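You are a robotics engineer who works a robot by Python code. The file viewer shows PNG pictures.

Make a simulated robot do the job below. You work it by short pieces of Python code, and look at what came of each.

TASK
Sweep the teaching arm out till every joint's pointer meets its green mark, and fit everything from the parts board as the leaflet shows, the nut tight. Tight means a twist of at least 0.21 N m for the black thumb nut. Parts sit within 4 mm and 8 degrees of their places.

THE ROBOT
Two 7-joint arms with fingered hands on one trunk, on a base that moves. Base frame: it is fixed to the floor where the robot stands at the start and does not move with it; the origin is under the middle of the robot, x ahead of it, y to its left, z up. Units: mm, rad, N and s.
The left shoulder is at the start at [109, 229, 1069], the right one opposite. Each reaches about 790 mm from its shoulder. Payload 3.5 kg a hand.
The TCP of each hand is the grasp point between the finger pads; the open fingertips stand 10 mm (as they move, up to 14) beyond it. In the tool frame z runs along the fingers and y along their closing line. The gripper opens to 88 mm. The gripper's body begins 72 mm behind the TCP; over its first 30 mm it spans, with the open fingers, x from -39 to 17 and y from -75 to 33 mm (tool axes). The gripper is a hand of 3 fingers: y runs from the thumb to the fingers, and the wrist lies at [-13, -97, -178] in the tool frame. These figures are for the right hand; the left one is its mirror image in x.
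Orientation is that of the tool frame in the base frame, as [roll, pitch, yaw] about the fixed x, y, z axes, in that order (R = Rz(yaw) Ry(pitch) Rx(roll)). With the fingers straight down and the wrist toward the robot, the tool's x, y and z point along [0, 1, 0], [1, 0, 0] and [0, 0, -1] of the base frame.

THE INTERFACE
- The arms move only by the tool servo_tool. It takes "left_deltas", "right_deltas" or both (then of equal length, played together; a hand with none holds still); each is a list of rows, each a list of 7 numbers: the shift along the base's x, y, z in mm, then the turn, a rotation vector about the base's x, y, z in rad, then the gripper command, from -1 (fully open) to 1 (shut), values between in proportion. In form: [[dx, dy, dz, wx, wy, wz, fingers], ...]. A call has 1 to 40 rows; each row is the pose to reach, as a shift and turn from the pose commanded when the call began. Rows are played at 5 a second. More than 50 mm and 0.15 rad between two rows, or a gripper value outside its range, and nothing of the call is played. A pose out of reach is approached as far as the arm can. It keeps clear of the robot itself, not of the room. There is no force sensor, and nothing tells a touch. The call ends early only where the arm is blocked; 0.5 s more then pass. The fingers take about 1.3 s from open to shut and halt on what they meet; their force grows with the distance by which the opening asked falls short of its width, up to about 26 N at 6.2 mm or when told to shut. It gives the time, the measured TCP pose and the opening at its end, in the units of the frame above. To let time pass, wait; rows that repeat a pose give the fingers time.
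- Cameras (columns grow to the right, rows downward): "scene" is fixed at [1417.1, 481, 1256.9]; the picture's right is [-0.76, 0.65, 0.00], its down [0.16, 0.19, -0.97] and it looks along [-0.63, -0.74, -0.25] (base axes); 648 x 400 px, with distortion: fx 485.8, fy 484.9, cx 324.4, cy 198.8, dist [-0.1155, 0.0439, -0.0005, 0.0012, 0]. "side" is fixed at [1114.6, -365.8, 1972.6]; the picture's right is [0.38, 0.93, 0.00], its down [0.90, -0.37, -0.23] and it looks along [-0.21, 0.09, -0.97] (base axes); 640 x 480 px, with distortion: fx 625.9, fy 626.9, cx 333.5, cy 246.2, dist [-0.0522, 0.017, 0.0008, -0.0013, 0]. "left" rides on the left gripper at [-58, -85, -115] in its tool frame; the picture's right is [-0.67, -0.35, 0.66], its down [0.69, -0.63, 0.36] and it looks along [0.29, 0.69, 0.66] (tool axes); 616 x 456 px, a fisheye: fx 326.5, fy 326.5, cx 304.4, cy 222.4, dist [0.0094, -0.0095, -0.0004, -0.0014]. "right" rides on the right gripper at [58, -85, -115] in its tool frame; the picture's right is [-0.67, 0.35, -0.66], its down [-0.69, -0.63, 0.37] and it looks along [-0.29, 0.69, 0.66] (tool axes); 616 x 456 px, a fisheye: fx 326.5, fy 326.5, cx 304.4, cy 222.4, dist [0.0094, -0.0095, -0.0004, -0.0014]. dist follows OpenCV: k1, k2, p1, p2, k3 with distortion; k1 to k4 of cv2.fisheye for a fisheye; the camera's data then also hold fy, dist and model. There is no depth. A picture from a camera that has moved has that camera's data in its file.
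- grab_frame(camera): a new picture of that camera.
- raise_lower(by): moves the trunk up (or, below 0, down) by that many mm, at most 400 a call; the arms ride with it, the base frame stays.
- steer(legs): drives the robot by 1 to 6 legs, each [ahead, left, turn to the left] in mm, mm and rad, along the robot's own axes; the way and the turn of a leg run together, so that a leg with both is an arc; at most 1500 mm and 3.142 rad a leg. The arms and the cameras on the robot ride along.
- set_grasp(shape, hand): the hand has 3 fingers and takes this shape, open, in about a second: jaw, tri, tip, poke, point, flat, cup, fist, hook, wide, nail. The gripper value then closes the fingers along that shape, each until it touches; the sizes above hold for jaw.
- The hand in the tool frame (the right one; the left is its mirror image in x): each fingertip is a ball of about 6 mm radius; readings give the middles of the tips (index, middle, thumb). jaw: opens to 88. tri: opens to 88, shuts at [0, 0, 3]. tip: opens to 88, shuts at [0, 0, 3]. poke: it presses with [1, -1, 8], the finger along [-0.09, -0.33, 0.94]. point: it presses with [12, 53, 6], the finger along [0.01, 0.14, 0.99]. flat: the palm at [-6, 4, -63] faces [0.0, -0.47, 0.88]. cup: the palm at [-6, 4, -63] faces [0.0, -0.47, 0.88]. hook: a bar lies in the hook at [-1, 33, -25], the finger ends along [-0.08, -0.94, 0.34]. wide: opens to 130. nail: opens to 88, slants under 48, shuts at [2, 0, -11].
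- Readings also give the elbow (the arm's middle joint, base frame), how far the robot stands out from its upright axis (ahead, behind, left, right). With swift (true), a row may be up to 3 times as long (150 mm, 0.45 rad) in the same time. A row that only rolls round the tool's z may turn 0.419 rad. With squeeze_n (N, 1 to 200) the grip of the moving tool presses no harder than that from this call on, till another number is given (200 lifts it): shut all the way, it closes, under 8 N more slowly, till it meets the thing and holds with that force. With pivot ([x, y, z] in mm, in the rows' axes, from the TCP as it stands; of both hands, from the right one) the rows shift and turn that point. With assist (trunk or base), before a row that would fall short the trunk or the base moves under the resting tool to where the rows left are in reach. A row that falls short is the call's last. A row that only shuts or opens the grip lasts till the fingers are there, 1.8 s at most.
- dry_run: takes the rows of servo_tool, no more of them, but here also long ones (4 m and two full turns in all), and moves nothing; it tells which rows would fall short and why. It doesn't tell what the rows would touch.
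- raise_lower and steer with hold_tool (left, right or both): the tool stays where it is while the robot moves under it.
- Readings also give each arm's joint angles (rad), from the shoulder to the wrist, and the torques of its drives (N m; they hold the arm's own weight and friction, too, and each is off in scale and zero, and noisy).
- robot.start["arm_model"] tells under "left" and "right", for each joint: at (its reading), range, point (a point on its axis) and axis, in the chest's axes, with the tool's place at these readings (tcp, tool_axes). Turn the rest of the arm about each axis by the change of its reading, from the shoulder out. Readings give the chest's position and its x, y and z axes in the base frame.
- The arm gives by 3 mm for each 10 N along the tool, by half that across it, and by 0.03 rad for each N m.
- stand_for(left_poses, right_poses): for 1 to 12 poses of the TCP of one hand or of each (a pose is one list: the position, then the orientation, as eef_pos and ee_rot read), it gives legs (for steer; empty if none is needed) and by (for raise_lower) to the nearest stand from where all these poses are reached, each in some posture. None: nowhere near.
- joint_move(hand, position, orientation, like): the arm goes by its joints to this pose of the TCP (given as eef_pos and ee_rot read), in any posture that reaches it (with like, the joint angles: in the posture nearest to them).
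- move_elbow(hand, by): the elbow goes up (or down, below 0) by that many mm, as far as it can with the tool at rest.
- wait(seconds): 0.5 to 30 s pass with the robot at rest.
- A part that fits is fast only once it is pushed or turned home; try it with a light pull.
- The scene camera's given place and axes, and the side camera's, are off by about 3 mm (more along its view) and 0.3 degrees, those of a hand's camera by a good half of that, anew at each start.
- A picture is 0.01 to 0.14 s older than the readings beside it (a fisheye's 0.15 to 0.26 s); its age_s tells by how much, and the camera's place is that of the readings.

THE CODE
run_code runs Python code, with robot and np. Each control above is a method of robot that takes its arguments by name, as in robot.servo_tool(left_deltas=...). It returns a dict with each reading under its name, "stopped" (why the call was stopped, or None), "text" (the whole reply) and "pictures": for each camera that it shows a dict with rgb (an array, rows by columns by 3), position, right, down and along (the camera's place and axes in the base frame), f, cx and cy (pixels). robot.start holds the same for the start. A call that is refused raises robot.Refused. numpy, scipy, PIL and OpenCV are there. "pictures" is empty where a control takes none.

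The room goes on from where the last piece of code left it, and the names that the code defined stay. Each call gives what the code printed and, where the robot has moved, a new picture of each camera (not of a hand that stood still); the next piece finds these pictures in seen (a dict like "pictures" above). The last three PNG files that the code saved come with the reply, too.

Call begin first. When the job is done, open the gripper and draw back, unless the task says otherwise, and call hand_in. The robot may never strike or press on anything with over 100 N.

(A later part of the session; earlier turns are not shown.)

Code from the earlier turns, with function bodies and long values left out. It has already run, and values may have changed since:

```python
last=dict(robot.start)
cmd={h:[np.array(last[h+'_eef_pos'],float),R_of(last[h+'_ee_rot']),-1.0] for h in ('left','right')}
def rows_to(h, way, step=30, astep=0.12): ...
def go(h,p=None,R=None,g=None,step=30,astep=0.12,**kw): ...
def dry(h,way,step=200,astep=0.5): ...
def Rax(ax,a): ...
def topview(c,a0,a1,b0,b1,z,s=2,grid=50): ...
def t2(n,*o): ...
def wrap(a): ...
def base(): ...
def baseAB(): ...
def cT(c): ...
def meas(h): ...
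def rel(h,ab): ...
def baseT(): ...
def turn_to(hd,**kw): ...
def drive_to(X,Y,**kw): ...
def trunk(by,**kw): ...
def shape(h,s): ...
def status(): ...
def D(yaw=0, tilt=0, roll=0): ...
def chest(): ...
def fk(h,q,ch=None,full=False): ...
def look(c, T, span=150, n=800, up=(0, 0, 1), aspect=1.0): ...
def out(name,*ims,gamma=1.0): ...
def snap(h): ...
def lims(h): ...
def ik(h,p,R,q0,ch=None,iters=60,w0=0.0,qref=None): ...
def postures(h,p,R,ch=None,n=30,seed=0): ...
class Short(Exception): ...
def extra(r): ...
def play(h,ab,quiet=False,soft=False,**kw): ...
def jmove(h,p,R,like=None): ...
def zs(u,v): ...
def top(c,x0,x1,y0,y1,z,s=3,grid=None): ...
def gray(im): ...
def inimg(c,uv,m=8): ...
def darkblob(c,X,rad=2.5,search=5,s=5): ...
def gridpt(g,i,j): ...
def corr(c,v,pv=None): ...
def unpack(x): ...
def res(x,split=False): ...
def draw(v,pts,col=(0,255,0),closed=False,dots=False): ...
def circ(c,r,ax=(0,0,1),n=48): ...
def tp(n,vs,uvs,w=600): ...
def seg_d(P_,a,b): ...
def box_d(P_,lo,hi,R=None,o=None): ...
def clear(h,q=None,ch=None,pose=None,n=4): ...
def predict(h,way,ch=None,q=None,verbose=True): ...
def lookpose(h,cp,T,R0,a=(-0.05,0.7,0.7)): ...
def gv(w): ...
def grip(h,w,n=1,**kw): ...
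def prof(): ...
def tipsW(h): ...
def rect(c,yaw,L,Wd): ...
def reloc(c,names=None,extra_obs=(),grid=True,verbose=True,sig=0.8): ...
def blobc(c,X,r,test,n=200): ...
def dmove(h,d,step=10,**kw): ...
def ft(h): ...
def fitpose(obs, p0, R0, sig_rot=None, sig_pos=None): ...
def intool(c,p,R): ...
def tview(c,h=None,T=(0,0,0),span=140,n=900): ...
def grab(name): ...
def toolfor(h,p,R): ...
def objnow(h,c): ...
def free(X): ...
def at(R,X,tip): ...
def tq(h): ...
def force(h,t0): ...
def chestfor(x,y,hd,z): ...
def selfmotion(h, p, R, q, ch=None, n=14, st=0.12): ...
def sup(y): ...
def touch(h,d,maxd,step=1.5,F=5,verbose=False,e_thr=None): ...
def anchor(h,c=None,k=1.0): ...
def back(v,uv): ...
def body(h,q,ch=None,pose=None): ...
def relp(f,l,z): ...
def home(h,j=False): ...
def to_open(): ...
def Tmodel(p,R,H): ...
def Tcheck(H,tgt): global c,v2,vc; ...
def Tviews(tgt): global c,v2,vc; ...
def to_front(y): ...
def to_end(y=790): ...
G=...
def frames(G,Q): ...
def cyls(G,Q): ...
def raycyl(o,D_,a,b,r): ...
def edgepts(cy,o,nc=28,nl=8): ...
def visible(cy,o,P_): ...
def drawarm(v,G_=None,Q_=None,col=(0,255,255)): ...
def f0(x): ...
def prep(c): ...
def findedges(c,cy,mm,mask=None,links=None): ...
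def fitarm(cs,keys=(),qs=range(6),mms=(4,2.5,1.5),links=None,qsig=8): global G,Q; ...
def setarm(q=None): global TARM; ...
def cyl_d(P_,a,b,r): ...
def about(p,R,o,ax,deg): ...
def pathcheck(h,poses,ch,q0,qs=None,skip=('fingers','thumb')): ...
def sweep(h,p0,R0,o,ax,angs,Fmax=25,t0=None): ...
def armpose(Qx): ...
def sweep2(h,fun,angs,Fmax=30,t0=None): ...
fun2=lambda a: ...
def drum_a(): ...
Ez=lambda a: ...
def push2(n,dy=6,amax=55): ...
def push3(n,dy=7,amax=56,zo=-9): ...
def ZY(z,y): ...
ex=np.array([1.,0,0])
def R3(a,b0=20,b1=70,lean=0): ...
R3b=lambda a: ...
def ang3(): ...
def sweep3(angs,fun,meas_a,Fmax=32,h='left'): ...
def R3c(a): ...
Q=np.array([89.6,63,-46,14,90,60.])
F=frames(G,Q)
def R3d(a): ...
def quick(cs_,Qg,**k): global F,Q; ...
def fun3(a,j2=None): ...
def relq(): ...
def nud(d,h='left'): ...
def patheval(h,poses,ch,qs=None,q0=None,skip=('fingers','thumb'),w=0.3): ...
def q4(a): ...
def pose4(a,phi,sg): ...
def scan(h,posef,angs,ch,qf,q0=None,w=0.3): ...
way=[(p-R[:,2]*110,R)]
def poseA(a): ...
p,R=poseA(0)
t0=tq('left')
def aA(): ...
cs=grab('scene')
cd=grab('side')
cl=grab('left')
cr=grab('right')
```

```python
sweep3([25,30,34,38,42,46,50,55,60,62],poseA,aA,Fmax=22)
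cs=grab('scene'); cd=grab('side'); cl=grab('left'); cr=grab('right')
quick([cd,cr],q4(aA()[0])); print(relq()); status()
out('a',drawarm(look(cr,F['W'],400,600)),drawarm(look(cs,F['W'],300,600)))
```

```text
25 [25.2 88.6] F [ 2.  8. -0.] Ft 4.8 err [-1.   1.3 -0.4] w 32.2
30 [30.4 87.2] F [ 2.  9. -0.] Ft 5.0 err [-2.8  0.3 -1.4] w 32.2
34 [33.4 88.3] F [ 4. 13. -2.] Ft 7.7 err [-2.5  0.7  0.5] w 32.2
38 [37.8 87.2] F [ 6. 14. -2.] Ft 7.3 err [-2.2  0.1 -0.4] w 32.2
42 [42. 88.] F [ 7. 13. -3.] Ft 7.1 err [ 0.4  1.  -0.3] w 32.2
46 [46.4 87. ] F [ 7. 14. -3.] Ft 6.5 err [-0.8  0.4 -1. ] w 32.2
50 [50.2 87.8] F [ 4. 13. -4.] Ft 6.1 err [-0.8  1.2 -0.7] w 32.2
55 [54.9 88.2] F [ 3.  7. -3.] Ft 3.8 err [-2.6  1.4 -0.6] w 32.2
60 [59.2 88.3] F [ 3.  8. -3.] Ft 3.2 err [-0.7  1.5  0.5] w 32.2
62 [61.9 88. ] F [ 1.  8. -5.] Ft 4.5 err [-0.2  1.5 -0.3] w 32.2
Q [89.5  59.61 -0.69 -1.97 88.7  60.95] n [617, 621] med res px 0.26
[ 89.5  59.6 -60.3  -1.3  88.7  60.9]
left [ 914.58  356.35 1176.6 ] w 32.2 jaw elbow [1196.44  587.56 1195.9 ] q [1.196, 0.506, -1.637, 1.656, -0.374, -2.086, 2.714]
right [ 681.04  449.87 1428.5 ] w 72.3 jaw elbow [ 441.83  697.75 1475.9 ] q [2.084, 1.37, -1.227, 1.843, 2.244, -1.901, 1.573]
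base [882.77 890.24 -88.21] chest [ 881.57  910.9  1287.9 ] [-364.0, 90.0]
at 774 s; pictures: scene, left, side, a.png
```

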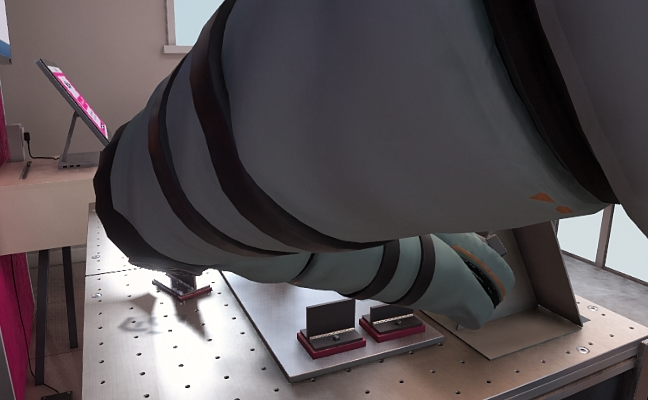

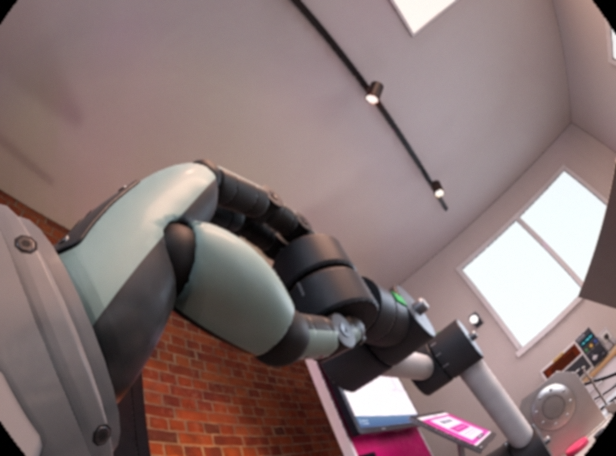

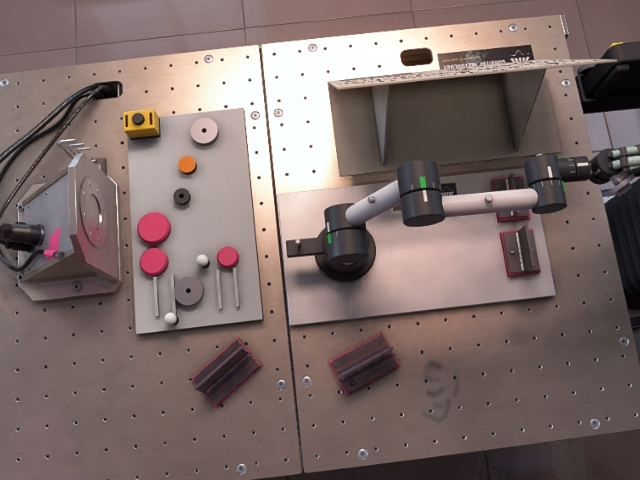

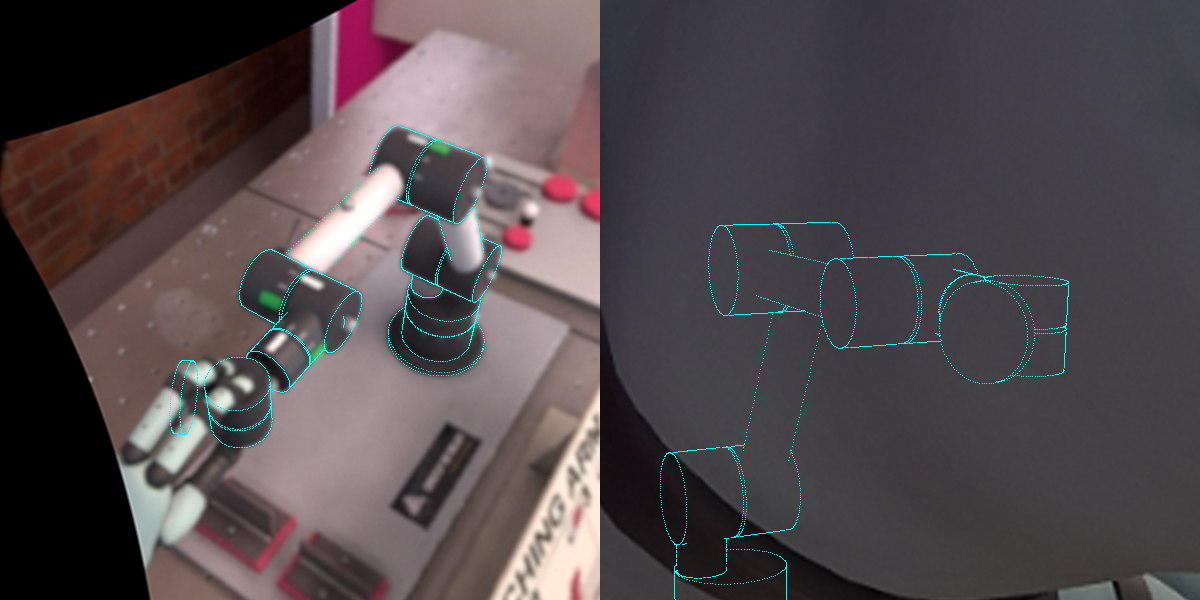

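```python
sweep3([60.5],poseA,aA)
grip('left',72,2); t0=tq('left')
R=cmd['left'][1]; dmove('left',-R[:,2]*30,step=10); print(force('left',t0)); dmove('left',-R[:,2]*45,step=20)
cd=grab('side'); cl=snap('left'); cr=grab('right')
quick([cd,cr,cl],Q); print(relq())
Qs=Q.copy(); th0=Q[3]-Q[2]
def qB(a):   # a: 0..60 J4 ; 60..150 J5
    return Qs+np.array([0,0,0,-min(a,60),-max(a-60,0),0])
def poseB(a,phi=90,dz=3):
    f_=frames(G,qB(a)); ph=np.radians(phi)
    R=ZY(-(np.cos(ph)*f_['a5']+np.sin(ph)*f_['b6']),-f_['a6'])
    return f_['C6']-R[:,2]*dz-R[:,0]*1.5,R
for phi in (80,90,100,110):
    print(phi,scan('left',lambda a:poseB(a,phi),[0,15,30,45,60,75,90,105,120,135,150],None,qB))
```

```text
60.5 [61.7 88.2] F [-0.  7.  2.] Ft -2.3 err [-0.9  2.4 -0.2] w 32.2
left at [ 913.81  356.86 1179.  ] err [-0.92  1.88 -0.25] rerr [-0.15  0.06  0.33] w 72.0 t 777.3
left at [ 917.34  387.18 1178.8 ] err [0.21 2.31 0.12] rerr [-0.04 -0.01  0.27] w 72.0 t 778.2
[ 0.09  1.31 -0.37]
left at [ 919.17  430.43 1177.7 ] err [-1.57  0.72 -0.12] rerr [-0.09  0.05  0.22] w 72.0 t 779.2
Q [89.51 59.64 -1.16 -1.56 90.03 61.06] n [621, 626, 377] med res px 0.32
[ 89.5  59.6 -60.8  -0.4  90.   61.1]
80 0:m0.5/q6-0.9/c53 15:m0.6/q6-0.7/c53 30:m0.8/q6-0.5/c53 45:m1.0/q6-0.3/c53 60:m0.9/q6-0.4/c53 75:m0.8/q6-0.6/c53 90:m0.6/q6-0.9/c53 105:m0.4/q6-1.2/c53 120:m0.2/q6-1.3/c53 135:m0.1/q6-1.5/c53 150:Xm0.0/q6-1.7/c46
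90 0:m0.5/q6-1.3/c53 15:m0.7/q6-1.1/c53 30:m0.9/q6-1.0/c53 45:m1.0/q6-0.8/c53 60:m0.9/q6-0.7/c53 75:m0.9/q6-0.7/c53 90:m0.5/q6-1.1/c53 105:m0.4/q6-1.4/c53 120:m0.3/q6-1.6/c53 135:m0.1/q6-1.8/c53 150:m0.0/q6-1.9/c44
100 0:m0.4/q6-1.7/c53 15:m0.7/q6-1.5/c53 30:m0.9/q6-1.4/c53 45:m0.9/q6-1.2/c53 60:m0.8/q6-1.1/c53 75:m0.9/q6-1.0/c53 90:m0.6/q6-1.3/c53 105:m0.4/q6-1.6/c53 120:m0.3/q6-1.9/c53 135:m0.1/q6-2.0/c53 150:m0.0/q6-2.1/c51
110 0:m0.4/q6-2.1/c47 15:m0.7/q6-1.9/c47 30:m0.8/q6-1.7/c47 45:m0.8/q6-1.5/c47 60:m0.7/q6-1.3/c47 75:m0.8/q6-1.3/c52 90:m0.7/q6-1.5/c55 105:m0.4/q6-1.8/c55 120:m0.3/q6-2.0/c55 135:m0.1/q6-2.2/c55 150:m0.0/q6-2.3/c55
at 780 s; pictures: scene, left, side
```

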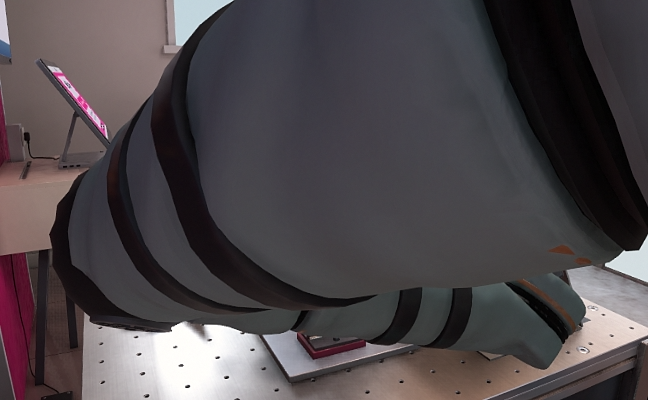

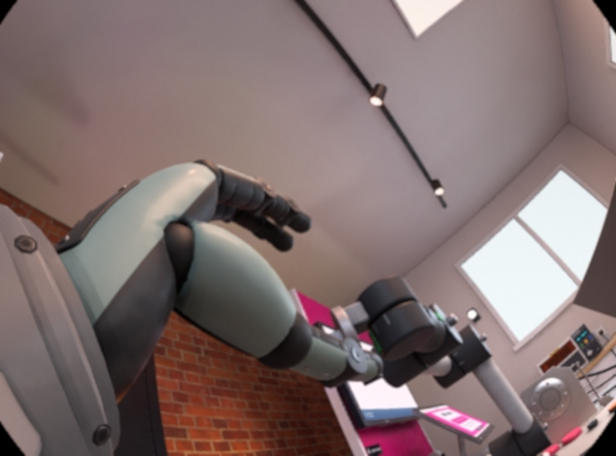

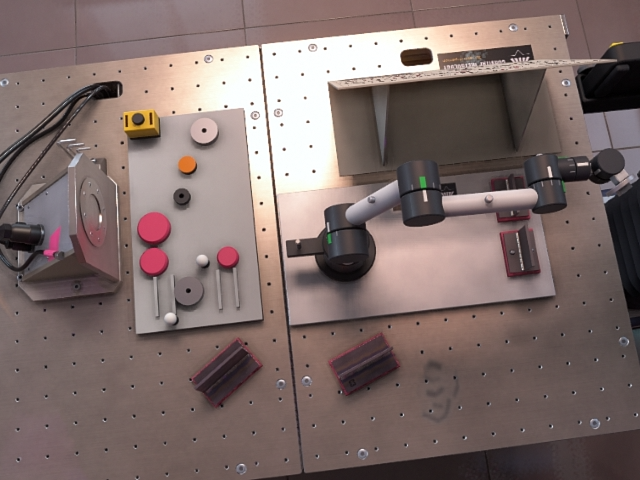

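```python
p,R=poseB(0,92)
way=[(np.array([970,450,1260.]),D(-90,45)),(np.array([1040,420,1290.]),D(-90,5)),(np.array([1060,380,1260.]),ZY([-0.8,0,-0.6],[0,-1,-0.3])),(np.array([1030,360,1200.]),ZY(-ex,[0,-0.6,-0.8])),(p-R[:,2]*85,R)]
predict('left',way)
r=dry('left',way+[poseB(a,92) for a in (0,15,30,45,60,75,90,105,120,135,150)])
```

```text
pred left err 0.0 margin 0.09 q [ 0.94  0.53 -0.2   1.22  2.27 -2.06  2.74] elbow [1232.79  617.   1164.9 ] [(41, 'fingers', 'tarm'), (43, 'thumb', 'tarm'), (96, 'palm', 'tarm'), (130, 'wrist', 'tarm')]
left hand would fall short: row 21 (row 21: the arm would meet the robot's body; short by 0.0 mm and 0.087 rad; another posture of the arm reaches the last pose; with assist the robot looks for a place from which the rows are in reach)
left fingertips at the last pose, as now bent (base frame): [[1003.0, 32.0, 1107.0], [1005.0, 40.0, 1094.0], [922.0, 59.0, 1102.0]]
at 780 s; pictures: scene, side
```

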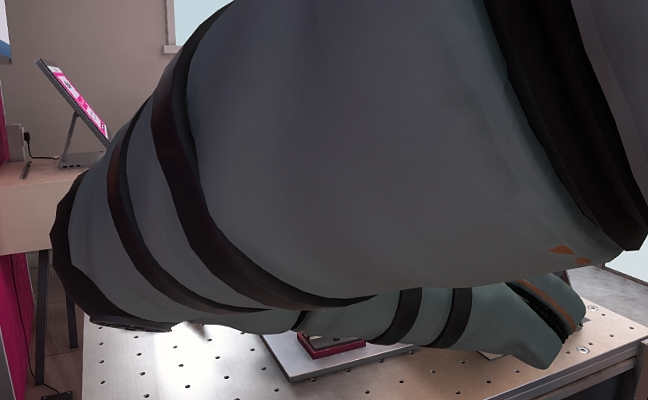

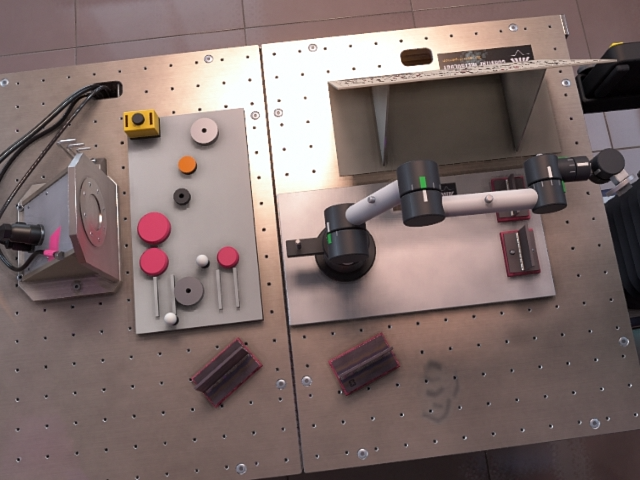

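```python
play('left',rows_to('left',way)); status()
t0=tq('left')
go('left',p-R[:,2]*45,step=15)
cs=grab('scene'); cd=grab('side'); cl=snap('left'); cr=grab('right')
out('a',drawarm(look(cl,F['C6'],200,600)),drawarm(look(cr,F['C6'],250,600)),drawarm(look(cs,F['C6'],250,600)))
```

```text
left at [1002.91  349.57 1176.4 ] err [-0.28  1.35  0.03] rerr [-0.05 -0.04 -0.11] w 72.4 t 787.2
left [1002.91  349.57 1176.4 ] w 72.4 jaw elbow [1245.45  616.28 1173.5 ] q [0.939, 0.583, -0.276, 1.26, 2.304, -1.979, 2.714]
right [ 680.85  448.36 1428.1 ] w 72.3 jaw elbow [ 441.83  697.75 1475.9 ] q [2.084, 1.372, -1.227, 1.847, 2.243, -1.901, 1.574]
base [882.77 890.24 -88.21] chest [ 883.03  910.17 1289.5 ] [-364.0, 90.0]
left at [ 961.04  351.28 1176.2 ] err [-2.19  1.32 -0.16] rerr [-0.11 -0.1  -0.17] w 72.4 t 788.2
at 789 s; pictures: scene, left, side, a.png
```

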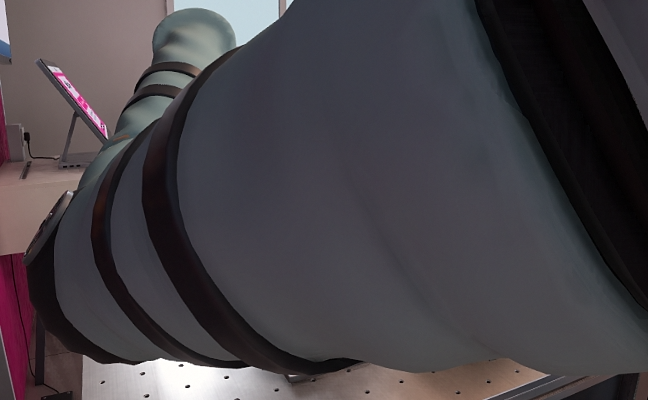

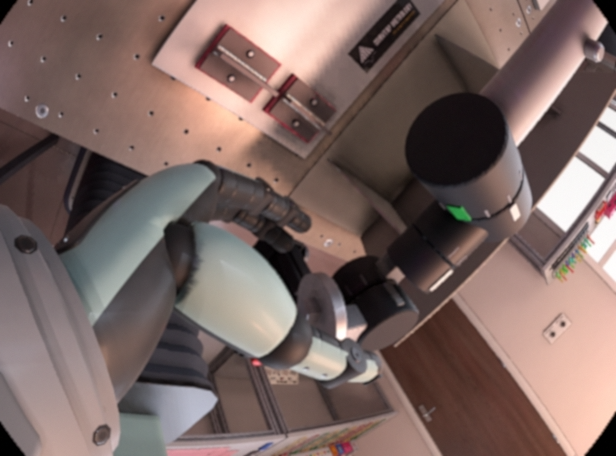

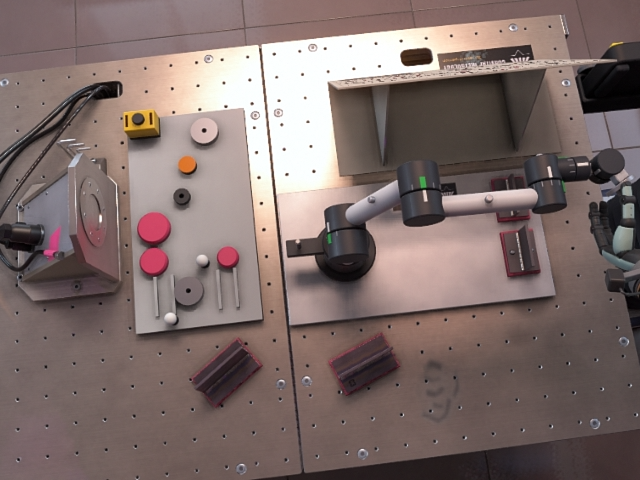

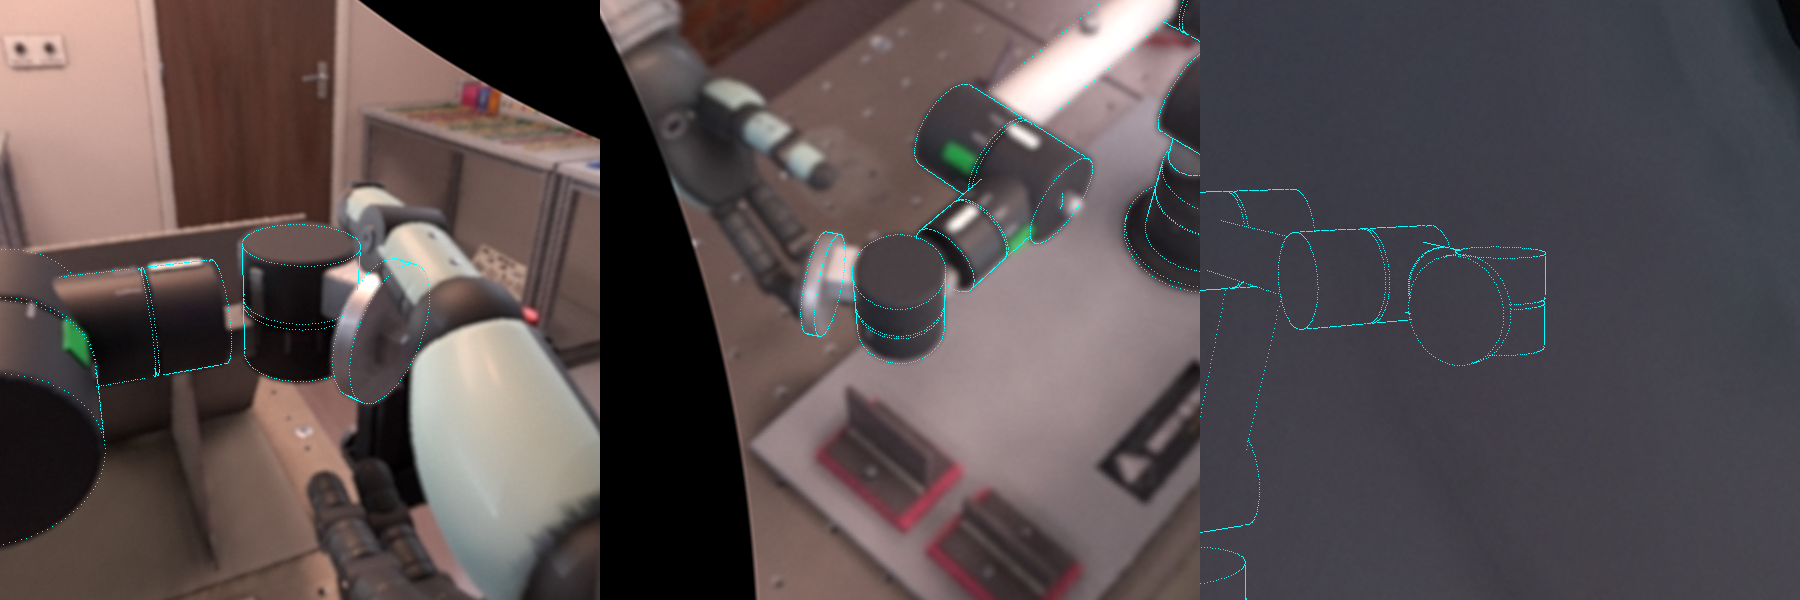

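```python
anchor('left',cl,0.7)
t0=tq('left')
go('left',p-R[:,2]*15,step=12); go('left',p,step=8); print(force('left',t0))
t0=tq('left')
grip('left',20,2,squeeze_n=22); ft('left'); print(force('left',t0))
W4=F['W'].copy()
def aB():
    tw=tipsW('left'); c=(tw[:2].mean(0)+tw[2])/2-W4
    return Qs[3]-np.degrees(np.arctan2(c[2],c[1])), np.hypot(c[1],c[2])
print(aB())
fB=lambda a:poseB(a,92)
sweep3([3,6,10,15,20,25,30,35,40,45,50,55,59],fB,aB,Fmax=22)
cd=grab('side'); cl=snap('left'); cr=grab('right')
quick([cd,cr],qB(59)); print(relq())
out('a',drawarm(look(cl,F['C6'],200,600)),look(cr,F['W'],200,600),look(cd,F['W'],200,600))
```

```text
left at [ 934.38  353.25 1176.8 ] err [1.12 1.99 0.46] rerr [-0.02 -0.07 -0.22] w 72.4 t 789.6
left at [ 919.32  352.5  1175.  ] err [ 1.04  0.59 -1.34] rerr [-0.02 -0.07 -0.11] w 72.4 t 790.5
[-3.98 -2.17 -0.19]
left at [ 919.08  352.22 1175.2 ] err [ 0.81  0.31 -1.14] rerr [-0.13 -0.07 -0.11] w 32.7 t 792.1
left tips [[-4.5, 22.8, 3.8], [9.3, 22.7, 3.3], [0.0, -25.9, 3.6]] w 32.7 tq [18.33, 4.81, 3.66, 5.71, 0.32, 0.43, -0.07]
[ 2.45  2.2  -0.17]
(np.float64(-0.28756400582000463), np.float64(87.87325386029885))
3 [ 1.  88.6] F [ 1.  1. -5.] Ft 5.0 err [-0.   1.3  0.6] w 31.8
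6 [ 3.7 87.1] F [ 2.  0. -4.] Ft 3.9 err [0.7 0.5 1. ] w 31.5
10 [ 8.5 89. ] F [ 2.  1. -3.] Ft 3.1 err [ 0.8  2.2 -0.5] w 31.5
15 [14.  87.5] F [ 2.  1. -4.] Ft 3.1 err [ 0.7  0.5 -1.1] w 31.5
20 [18.3 87.9] F [ 1.  3. -3.] Ft 1.7 err [ 1.4  1.1 -0.3] w 31.5
25 [23.2 88. ] F [-1.  2. -3.] Ft 1.9 err [-0.1  1.1 -0.2] w 31.5
30 [27.8 87.7] F [-4.  4. -0.] Ft -2.0 err [1.1 1.1 0.3] w 31.5
35 [32.6 87.8] F [-2.  4. -5.] Ft 1.2 err [-0.5  1.4  0.6] w 31.5
40 [39.1 87.3] F [-2.  4. -1.] Ft -1.6 err [-1.1 -0.7 -1.1] w 31.1
45 [42.4 88.6] F [-1.  6. -2.] Ft -3.3 err [-1.6  2.  -0.1] w 31.1
50 [47.9 89.3] F [-0.  6. -0.] Ft -4.8 err [-0.1  1.8 -1.3] w 31.1
55 [52.9 87.8] F [-2.  4.  1.] Ft -3.6 err [ 0.   0.7 -0.3] w 30.9
59 [57.8 89.7] F [-0.  6.  1.] Ft -5.8 err [-0.6  0.7 -2.7] w 30.9
Q [ 89.63  59.53  -0.6  -58.93  90.26  61.57] n [507, 618] med res px 0.37
[ 89.6  59.5 -60.1 -58.3  90.3  61.6]
at 802 s; pictures: scene, left, side, a.png
```

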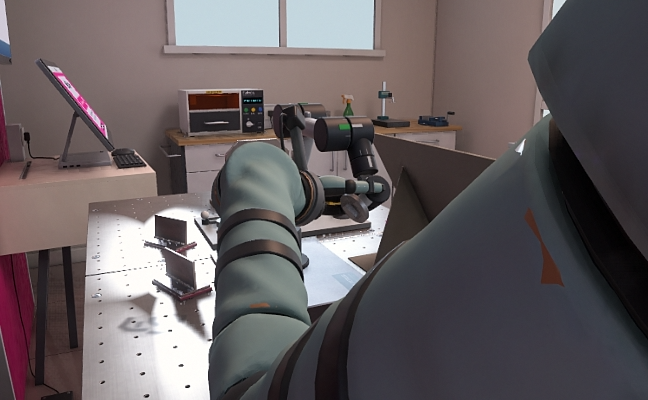

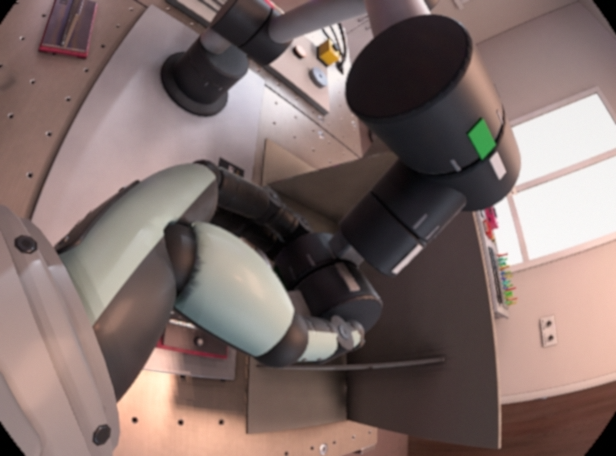

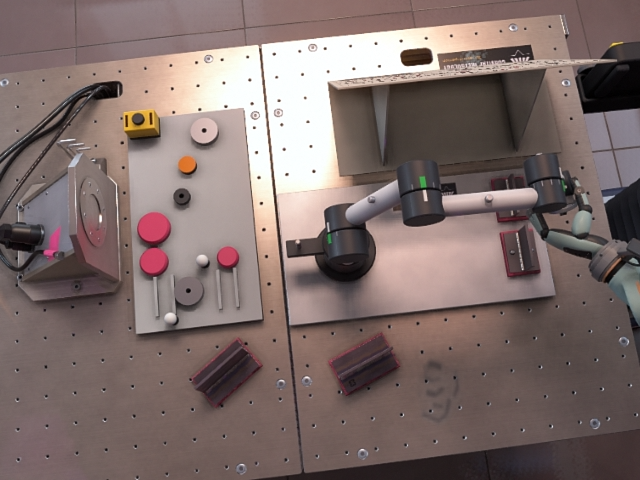

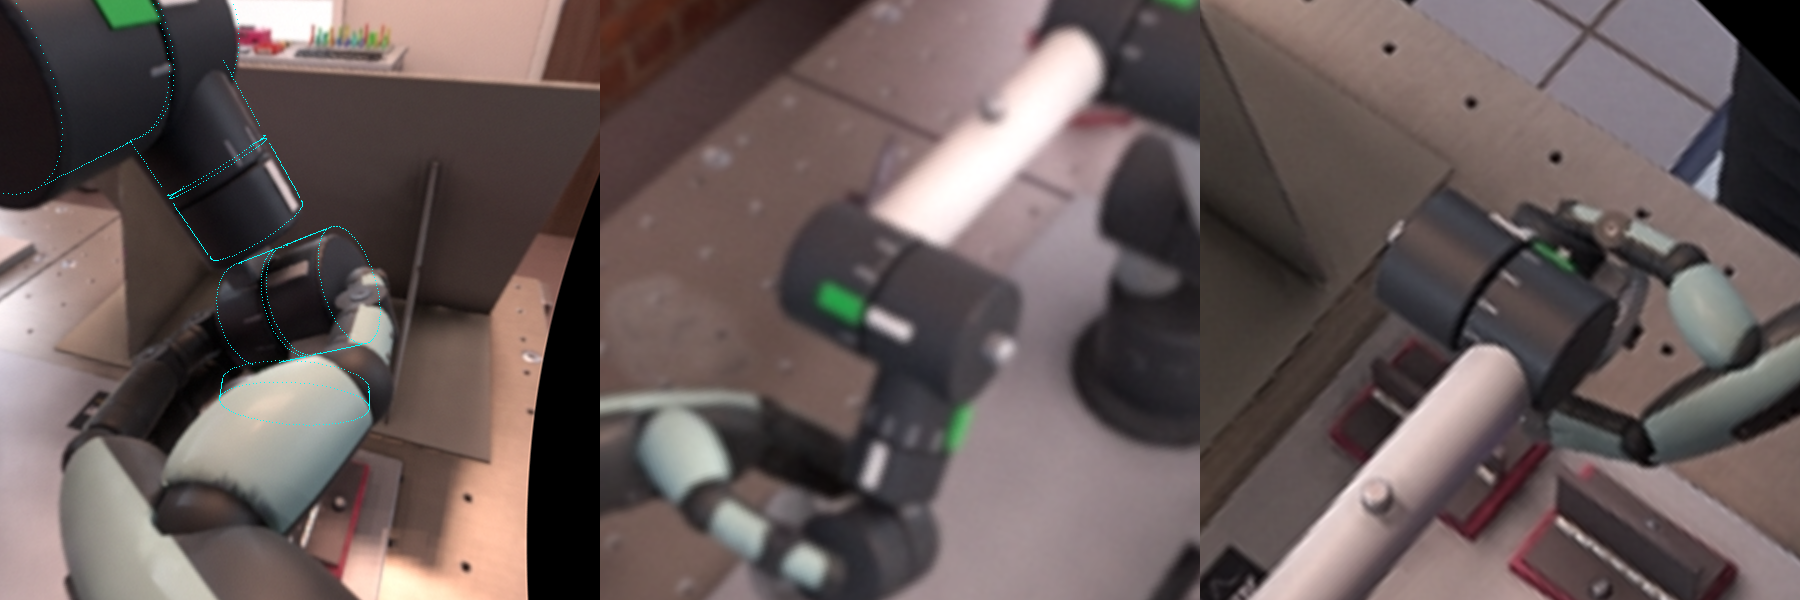

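```python
def qB(a): return Qs+np.array([0,0,0,-a,0,0])
sweep3([60,61.2],fB,aB)
cd=grab('side'); cl=snap('left'); cr=grab('right')
quick([cd,cr],qB(59)); print(relq())
p5,R5=cmd['left'][0].copy(),cmd['left'][1].copy(); C5=F['C6'].copy(); A5=F['a5'].copy(); Q5=Q.copy()
print(p5-C5,meas('left')[0]-C5)
```

```text
60 [58.7 90.1] F [3. 7. 1.] Ft -6.6 err [ 1.2  1.2 -2.3] w 30.9
61.2 [59.3 88.9] F [3. 8. 3.] Ft -8.4 err [-0.8  1.2 -0.8] w 30.8
Q [ 89.66  59.53  -0.73 -60.41  89.85  62.61] n [493, 624] med res px 0.35
[ 89.7  59.5 -60.3 -59.7  89.8  62.6]
[ 3.7  -4.23 -1.37] [ 2.93 -2.99 -2.16]
at 804 s; pictures: scene, side
```

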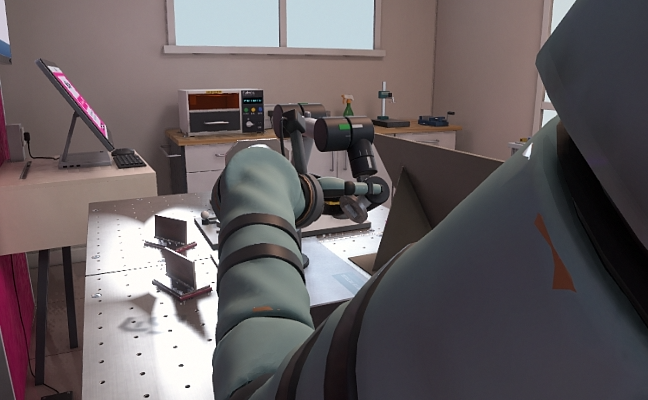

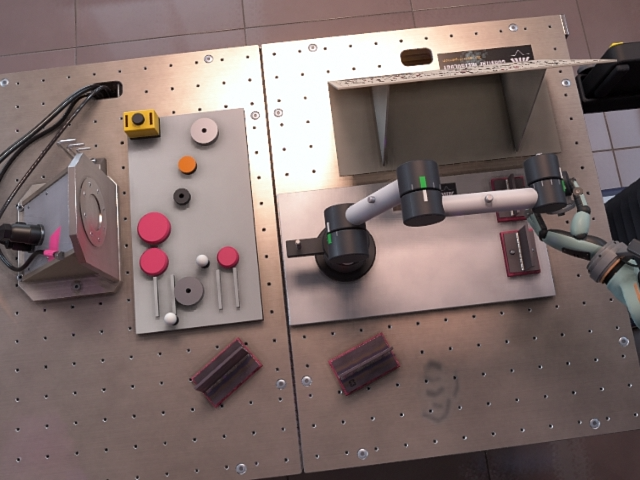

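```python
p5=p5+F['up5']*2.5; R5=Rax(F['n'],np.radians(-1.5))@R5
print(R5[:,1]@F['a5'])
go('left',p5,R5); t0=tq('left')
f5=lambda a:about(p5,R5,C5,A5,-a)
sweep3([4,8,12,18,24,30,36,42,48,54,60],f5,lambda:0,Fmax=16)
cd=grab('side'); cl=snap('left'); cr=grab('right'); cs=grab('scene')
quick([cd,cr,cl],Q5-[0,0,0,0,58,0]); print(relq()); ft('left'); status()
out('a',drawarm(look(cl,F['C6'],200,600)),look(cr,F['W'],200,600),look(cd,F['W'],200,600))
```

```text
-0.014770913217979678
left at [ 918.04  306.59 1102.7 ] err [ 0.14 -0.88 -0.73] rerr [ 0.2  -0.33  0.42] w 30.9 t 804.1
4 0 F [-1. -1. -2.] Ft -1.7 err [-0.2 -0.3 -0.6] w 30.5
8 0 F [-2. -1. -2.] Ft -2.6 err [-0.2 -0.1 -0.8] w 30.5
12 0 F [-4. -4. -2.] Ft -5.0 err [-0.3 -0.3 -0.8] w 30.5
18 0 F [-6. -6. -1.] Ft -7.0 err [ 0.2  1.4 -1.1] w 30.5
24 0 F [-4. -3. -3.] Ft -3.8 err [ 0.2  1.5 -1.4] w 30.1
30 0 F [-4. -5. -1.] Ft -4.9 err [-0.8  0.9 -0.5] w 30.1
36 0 F [-3. -2. -1.] Ft -2.1 err [-0.8  0.9 -0.4] w 30.5
42 0 F [-3. -3. -0.] Ft -2.1 err [ 0.   1.4 -2.7] w 30.5
48 0 F [-4. -1. -1.] Ft 0.9 err [-0.1  1.5 -2.8] w 30.6
54 0 F [-2.  2. -1.] Ft 1.7 err [-0.6  0.3 -1.5] w 30.6
60 0 F [-4.  7.  1.] Ft 7.4 err [-0.7  0.4 -1.6] w 31.3
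Q [ 89.64  59.61  -1.07 -60.31  34.36  61.64] n [509, 610, 335] med res px 0.38
[ 89.6  59.6 -60.7 -59.2  34.4  61.6]
left tips [[-5.7, 22.7, 4.1], [9.5, 23.1, 3.6], [-1.1, -25.5, 3.0]] w 31.3 tq [17.44, -3.59, 1.44, 9.03, -0.19, 0.65, 0.11]
left [ 916.96  311.48 1103.9 ] w 31.3 jaw elbow [1100.03  677.5  1060.  ] q [0.665, 0.024, -0.489, 1.695, 0.176, -1.733, 2.74]
right [ 679.72  447.94 1427.7 ] w 72.3 jaw elbow [ 446.76  696.86 1476.3 ] q [2.082, 1.372, -1.227, 1.85, 2.243, -1.899, 1.574]
base [882.87 890.27 -88.21] chest [ 880.83  909.13 1290.2 ] [-364.0, 90.0]
at 811 s; pictures: scene, left, side, a.png
```

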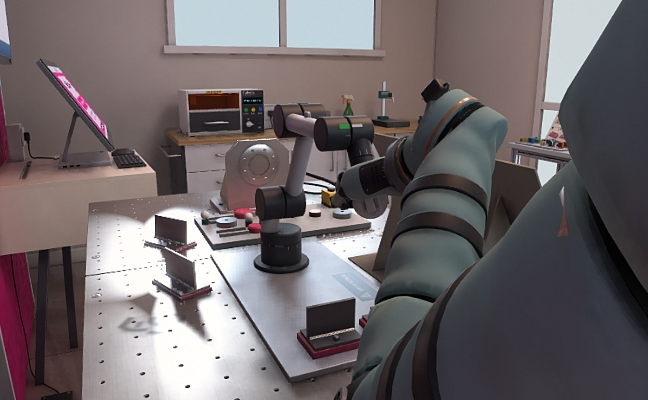

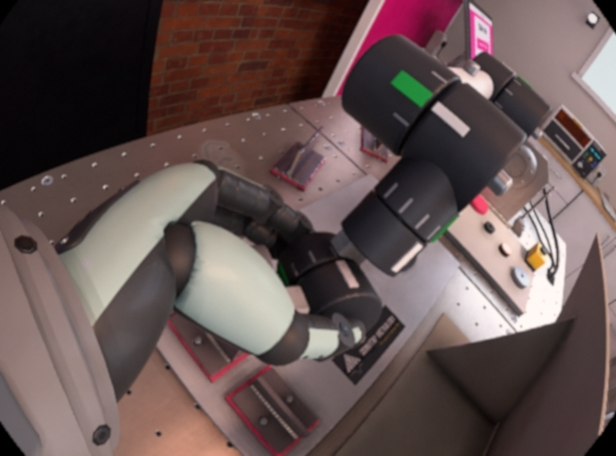

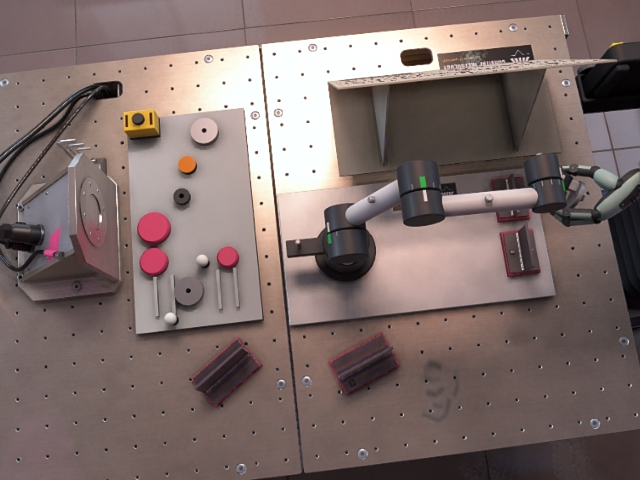

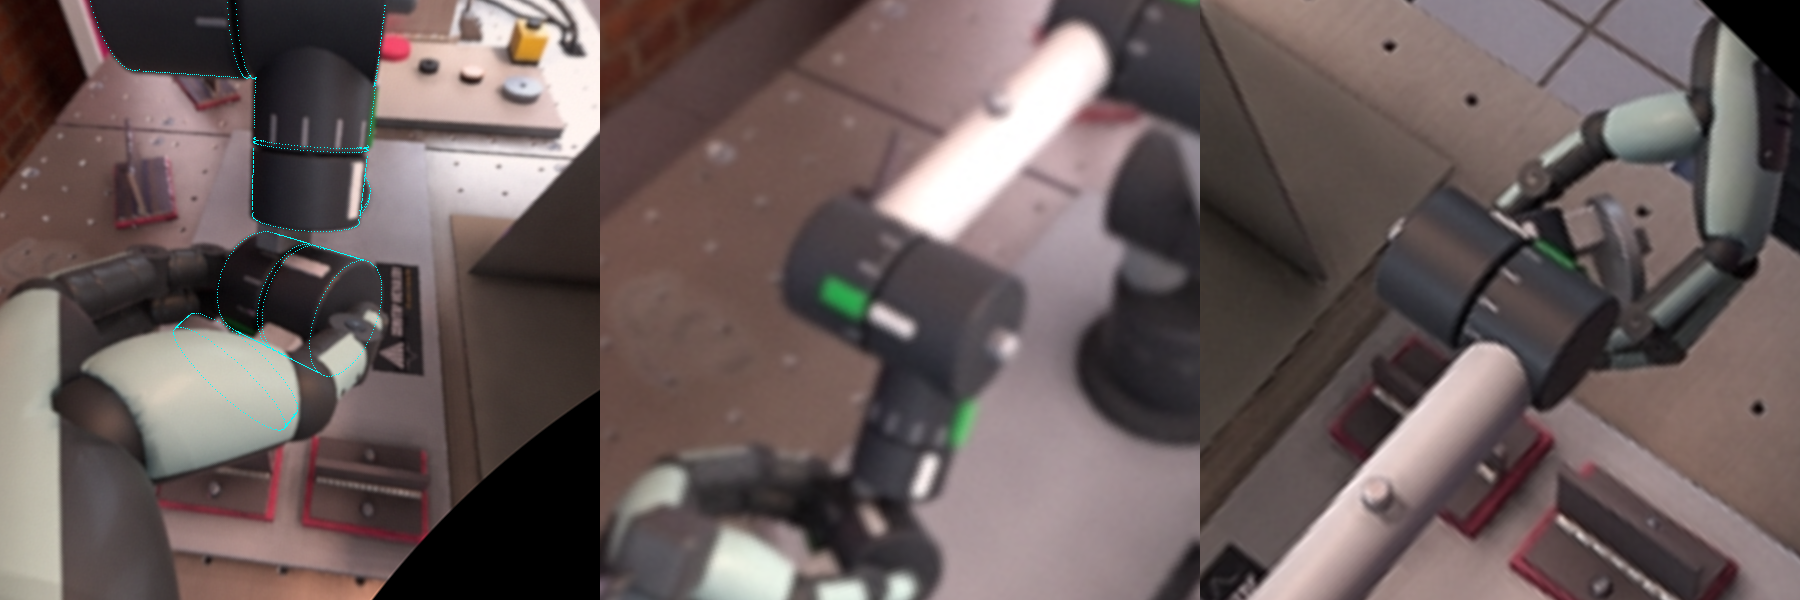

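```python
r=dry('left',[f5(a) for a in (66,72,78,84,90,95)])
print([ (k,last[k]) for k in last if 'stand' in k])
for (x_,y_,hd,zc) in ((883,890,-88,1290),(883,950,-88,1290),(883,890,-105,1290),(830,900,-88,1290),(883,890,-88,1220)):
    print((x_,y_,hd,zc),scan('left',f5,[60,70,80,90,95],chestfor(x_,y_,hd,zc),lambda a:Q5-[0,0,0,0,a,0],q0=last['left_joint angles']))
```

```text
left hand would fall short: row 5, 6 (row 5: the arm would meet the robot's body; short by 0.0 mm and 0.07 rad; another posture of the arm reaches the last pose; with assist the robot looks for a place from which the rows are in reach)
left fingertips at the last pose, as now bent (base frame): [[987.0, 40.0, 1110.0], [990.0, 47.0, 1097.0], [941.0, 53.0, 1104.0]]
[('stands out', [606.0, 257.0, 301.0, 513.0])]
(883, 890, -88, 1290) 60:m0.3/q6-1.6/c53 70:m0.2/q6-1.8/c53 80:m0.1/q6-1.9/c53 90:m0.0/q6-2.0/c48 95:Xm0.0/q6-2.0/c32
(883, 950, -88, 1290) 60:m0.3/q6-1.5/c53 70:m0.2/q6-1.6/c53 80:m0.2/q6-1.7/c53 90:m0.0/q6-1.8/c48 95:Xm0.0/q6-1.8/c34
(883, 890, -105, 1290) 60:m0.3/q6-1.7/c53 70:m0.3/q6-1.8/c53 80:m0.2/q6-1.9/c53 90:m0.2/q6-2.0/c48 95:m0.1/q6-2.1/c31
(830, 900, -88, 1290) 60:m0.4/q6-1.6/c53 70:m0.3/q6-1.7/c53 80:m0.2/q6-1.8/c53 90:m0.1/q6-1.9/c48 95:m0.1/q6-2.0/c31
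(883, 890, -88, 1220) 60:m0.3/q6-1.9/c53 70:m0.2/q6-2.0/c53 80:m0.1/q6-2.1/c53 90:m0.1/q6-2.2/c48 95:m0.0/q6-2.2/c31
at 811 s; pictures: scene, side
```

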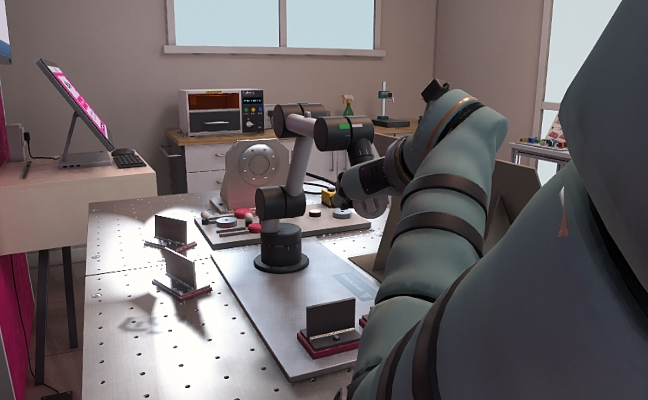

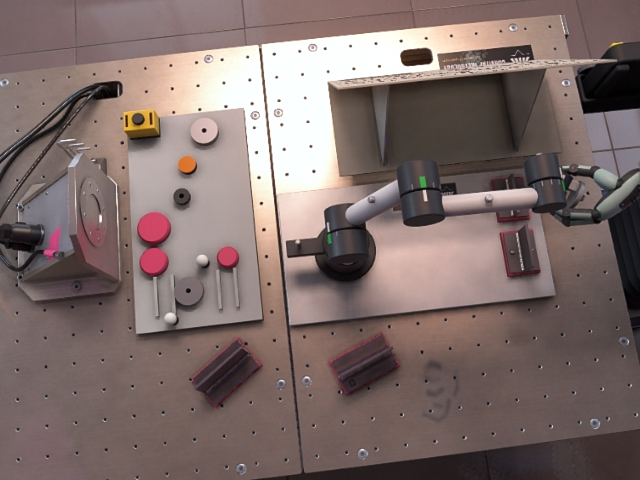

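```python
sweep3([63],f5,lambda:0)
grip('left',72,2); t0=tq('left')
R=cmd['left'][1]; dmove('left',-R[:,2]*30,step=10); print(force('left',t0)); dmove('left',-R[:,2]*55,step=20)
cd=grab('side'); cl=snap('left'); cr=grab('right')
quick([cd,cr,cl],Q); print(relq()); Q5=Q.copy()
def qC(a): return Q5-[0,0,0,0,a,0]
def poseC(a,phi=90,dz=3):
    f_=frames(G,qC(a)); ph=np.radians(phi)
    R=ZY(-(np.cos(ph)*f_['a5']+np.sin(ph)*f_['b6']),f_['a6'])
    return f_['C6']-R[:,2]*dz-R[:,0]*1.5,R
for phi in (75,90,105): print(phi,scan('left',lambda a:poseC(a,phi),[0,10,20,30,38],None,qC))
pc,Rc_=cmd['left'][0].copy(),cmd['left'][1].copy()
for sgn in (1,-1):
    way=[(pc-Rc_[:,2]*15,Rc_@Rax([0,0,1],sgn*np.radians(a))) for a in (45,90,135,180)]
    predict('left',way)
```

```text
63 0 F [-3.  8.  3.] Ft 8.8 err [-0.4  0.1 -1.6] w 31.6
left at [ 916.25  311.39 1104.1 ] err [-1.26  0.16 -1.46] rerr [ 0.24  0.03 -0.19] w 74.8 t 814.2
left at [ 932.4   335.74 1119.7 ] err [1.08 1.93 0.03] rerr [ 0.24  0.03 -0.19] w 74.8 t 815.2
[ 0.61  5.   -0.48]
left at [ 957.65  376.72 1146.3 ] err [1.02 1.5  0.74] rerr [0.31 0.11 0.12] w 74.8 t 816.2
Q [ 89.58  59.57  -0.74 -60.18  31.77  60.  ] n [516, 603, 552] med res px 0.37
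[ 89.6  59.6 -60.3 -59.4  31.8  60. ]
75 0:m1.0/q60.5/c53 10:m1.0/q60.2/c53 20:m0.8/q6-0.2/c53 30:m0.8/q6-0.6/c53 38:m0.7/q6-0.8/c53
90 0:m1.0/q60.5/c54 10:m1.0/q60.2/c54 20:m0.9/q6-0.1/c54 30:m0.8/q6-0.5/c54 38:m0.8/q6-0.7/c54
105 0:m0.8/q6-1.2/c41 10:m0.9/q6-1.1/c46 20:m1.0/q6-1.0/c53 30:m0.9/q6-1.0/c58 38:m0.9/q6-1.1/c58
pred left err 0.0 margin 0.14 q [ 1.58  1.13 -1.81  1.87 -2.19 -0.38  2.86] elbow [1321.85  643.36 1358.65] [(45, 'fingers', 'tarm'), (48, 'thumb', 'tarm'), (99, 'palm', 'tarm'), (135, 'wrist', 'tarm')]
pred left err 450.4 margin 0.0 q [ 2.38  0.03  2.57  1.95 -0.44 -2.01  3.  ] elbow [1001.88  639.77 1486.56] [(44, 'fingers', 'tarm'), (49, 'thumb', 'tarm'), (99, 'palm', 'tarm'), (136, 'wrist', 'tarm')]
at 817 s; pictures: scene, left, side
```

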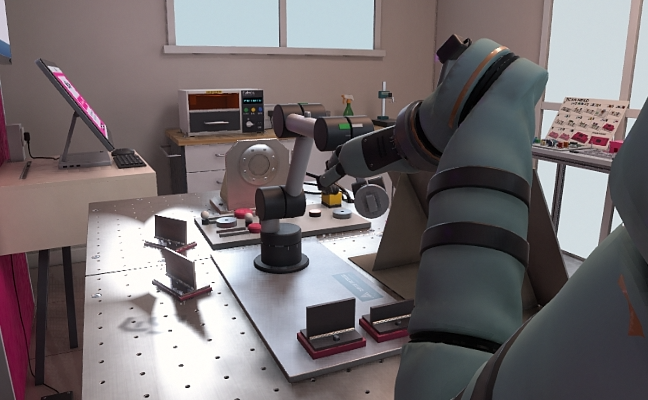

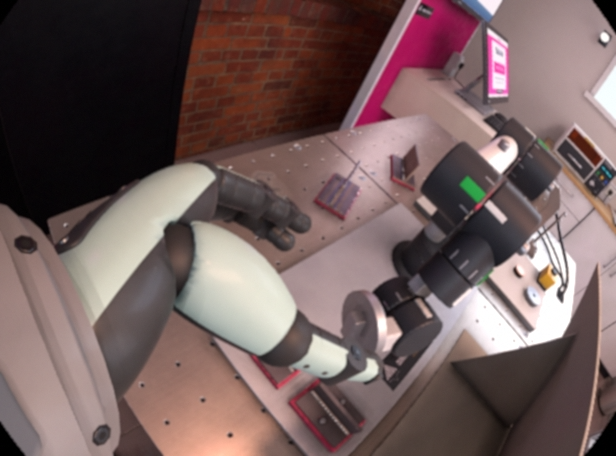

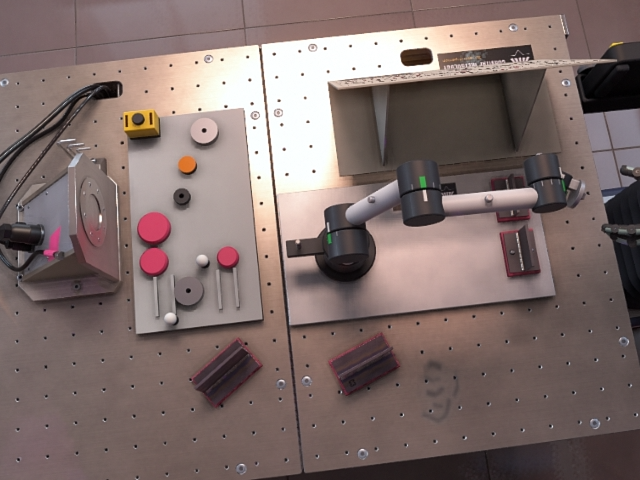

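```python
PHC=106
p,R=poseC(0,PHC)
way=[(np.array([1000,410,1200.]),D(-90,25)),(np.array([1010,400,1220.]),D(-140,0)),(np.array([990,390,1210.]),D(-190,0)),(p-R[:,2]*85,R)]
q=predict('left',way)
r=dry('left',way+[poseC(a,PHC) for a in (0,10,20,30,38)])
```

```text
pred left err 0.0 margin 0.3 q [ 0.8   0.04  0.25  1.54  1.88 -2.14 -1.  ] elbow [1115.56  642.98 1092.88] [(45, 'fingers', 'tarm'), (50, 'thumb', 'tarm'), (98, 'palm', 'tarm'), (113, 'wrist', 'tarm')]
every row is in reach
left fingertips at the last pose, as now bent (base frame): [[925.0, 60.0, 1096.0], [922.0, 51.0, 1106.0], [1007.0, 41.0, 1104.0]]
at 817 s; pictures: scene, side
```

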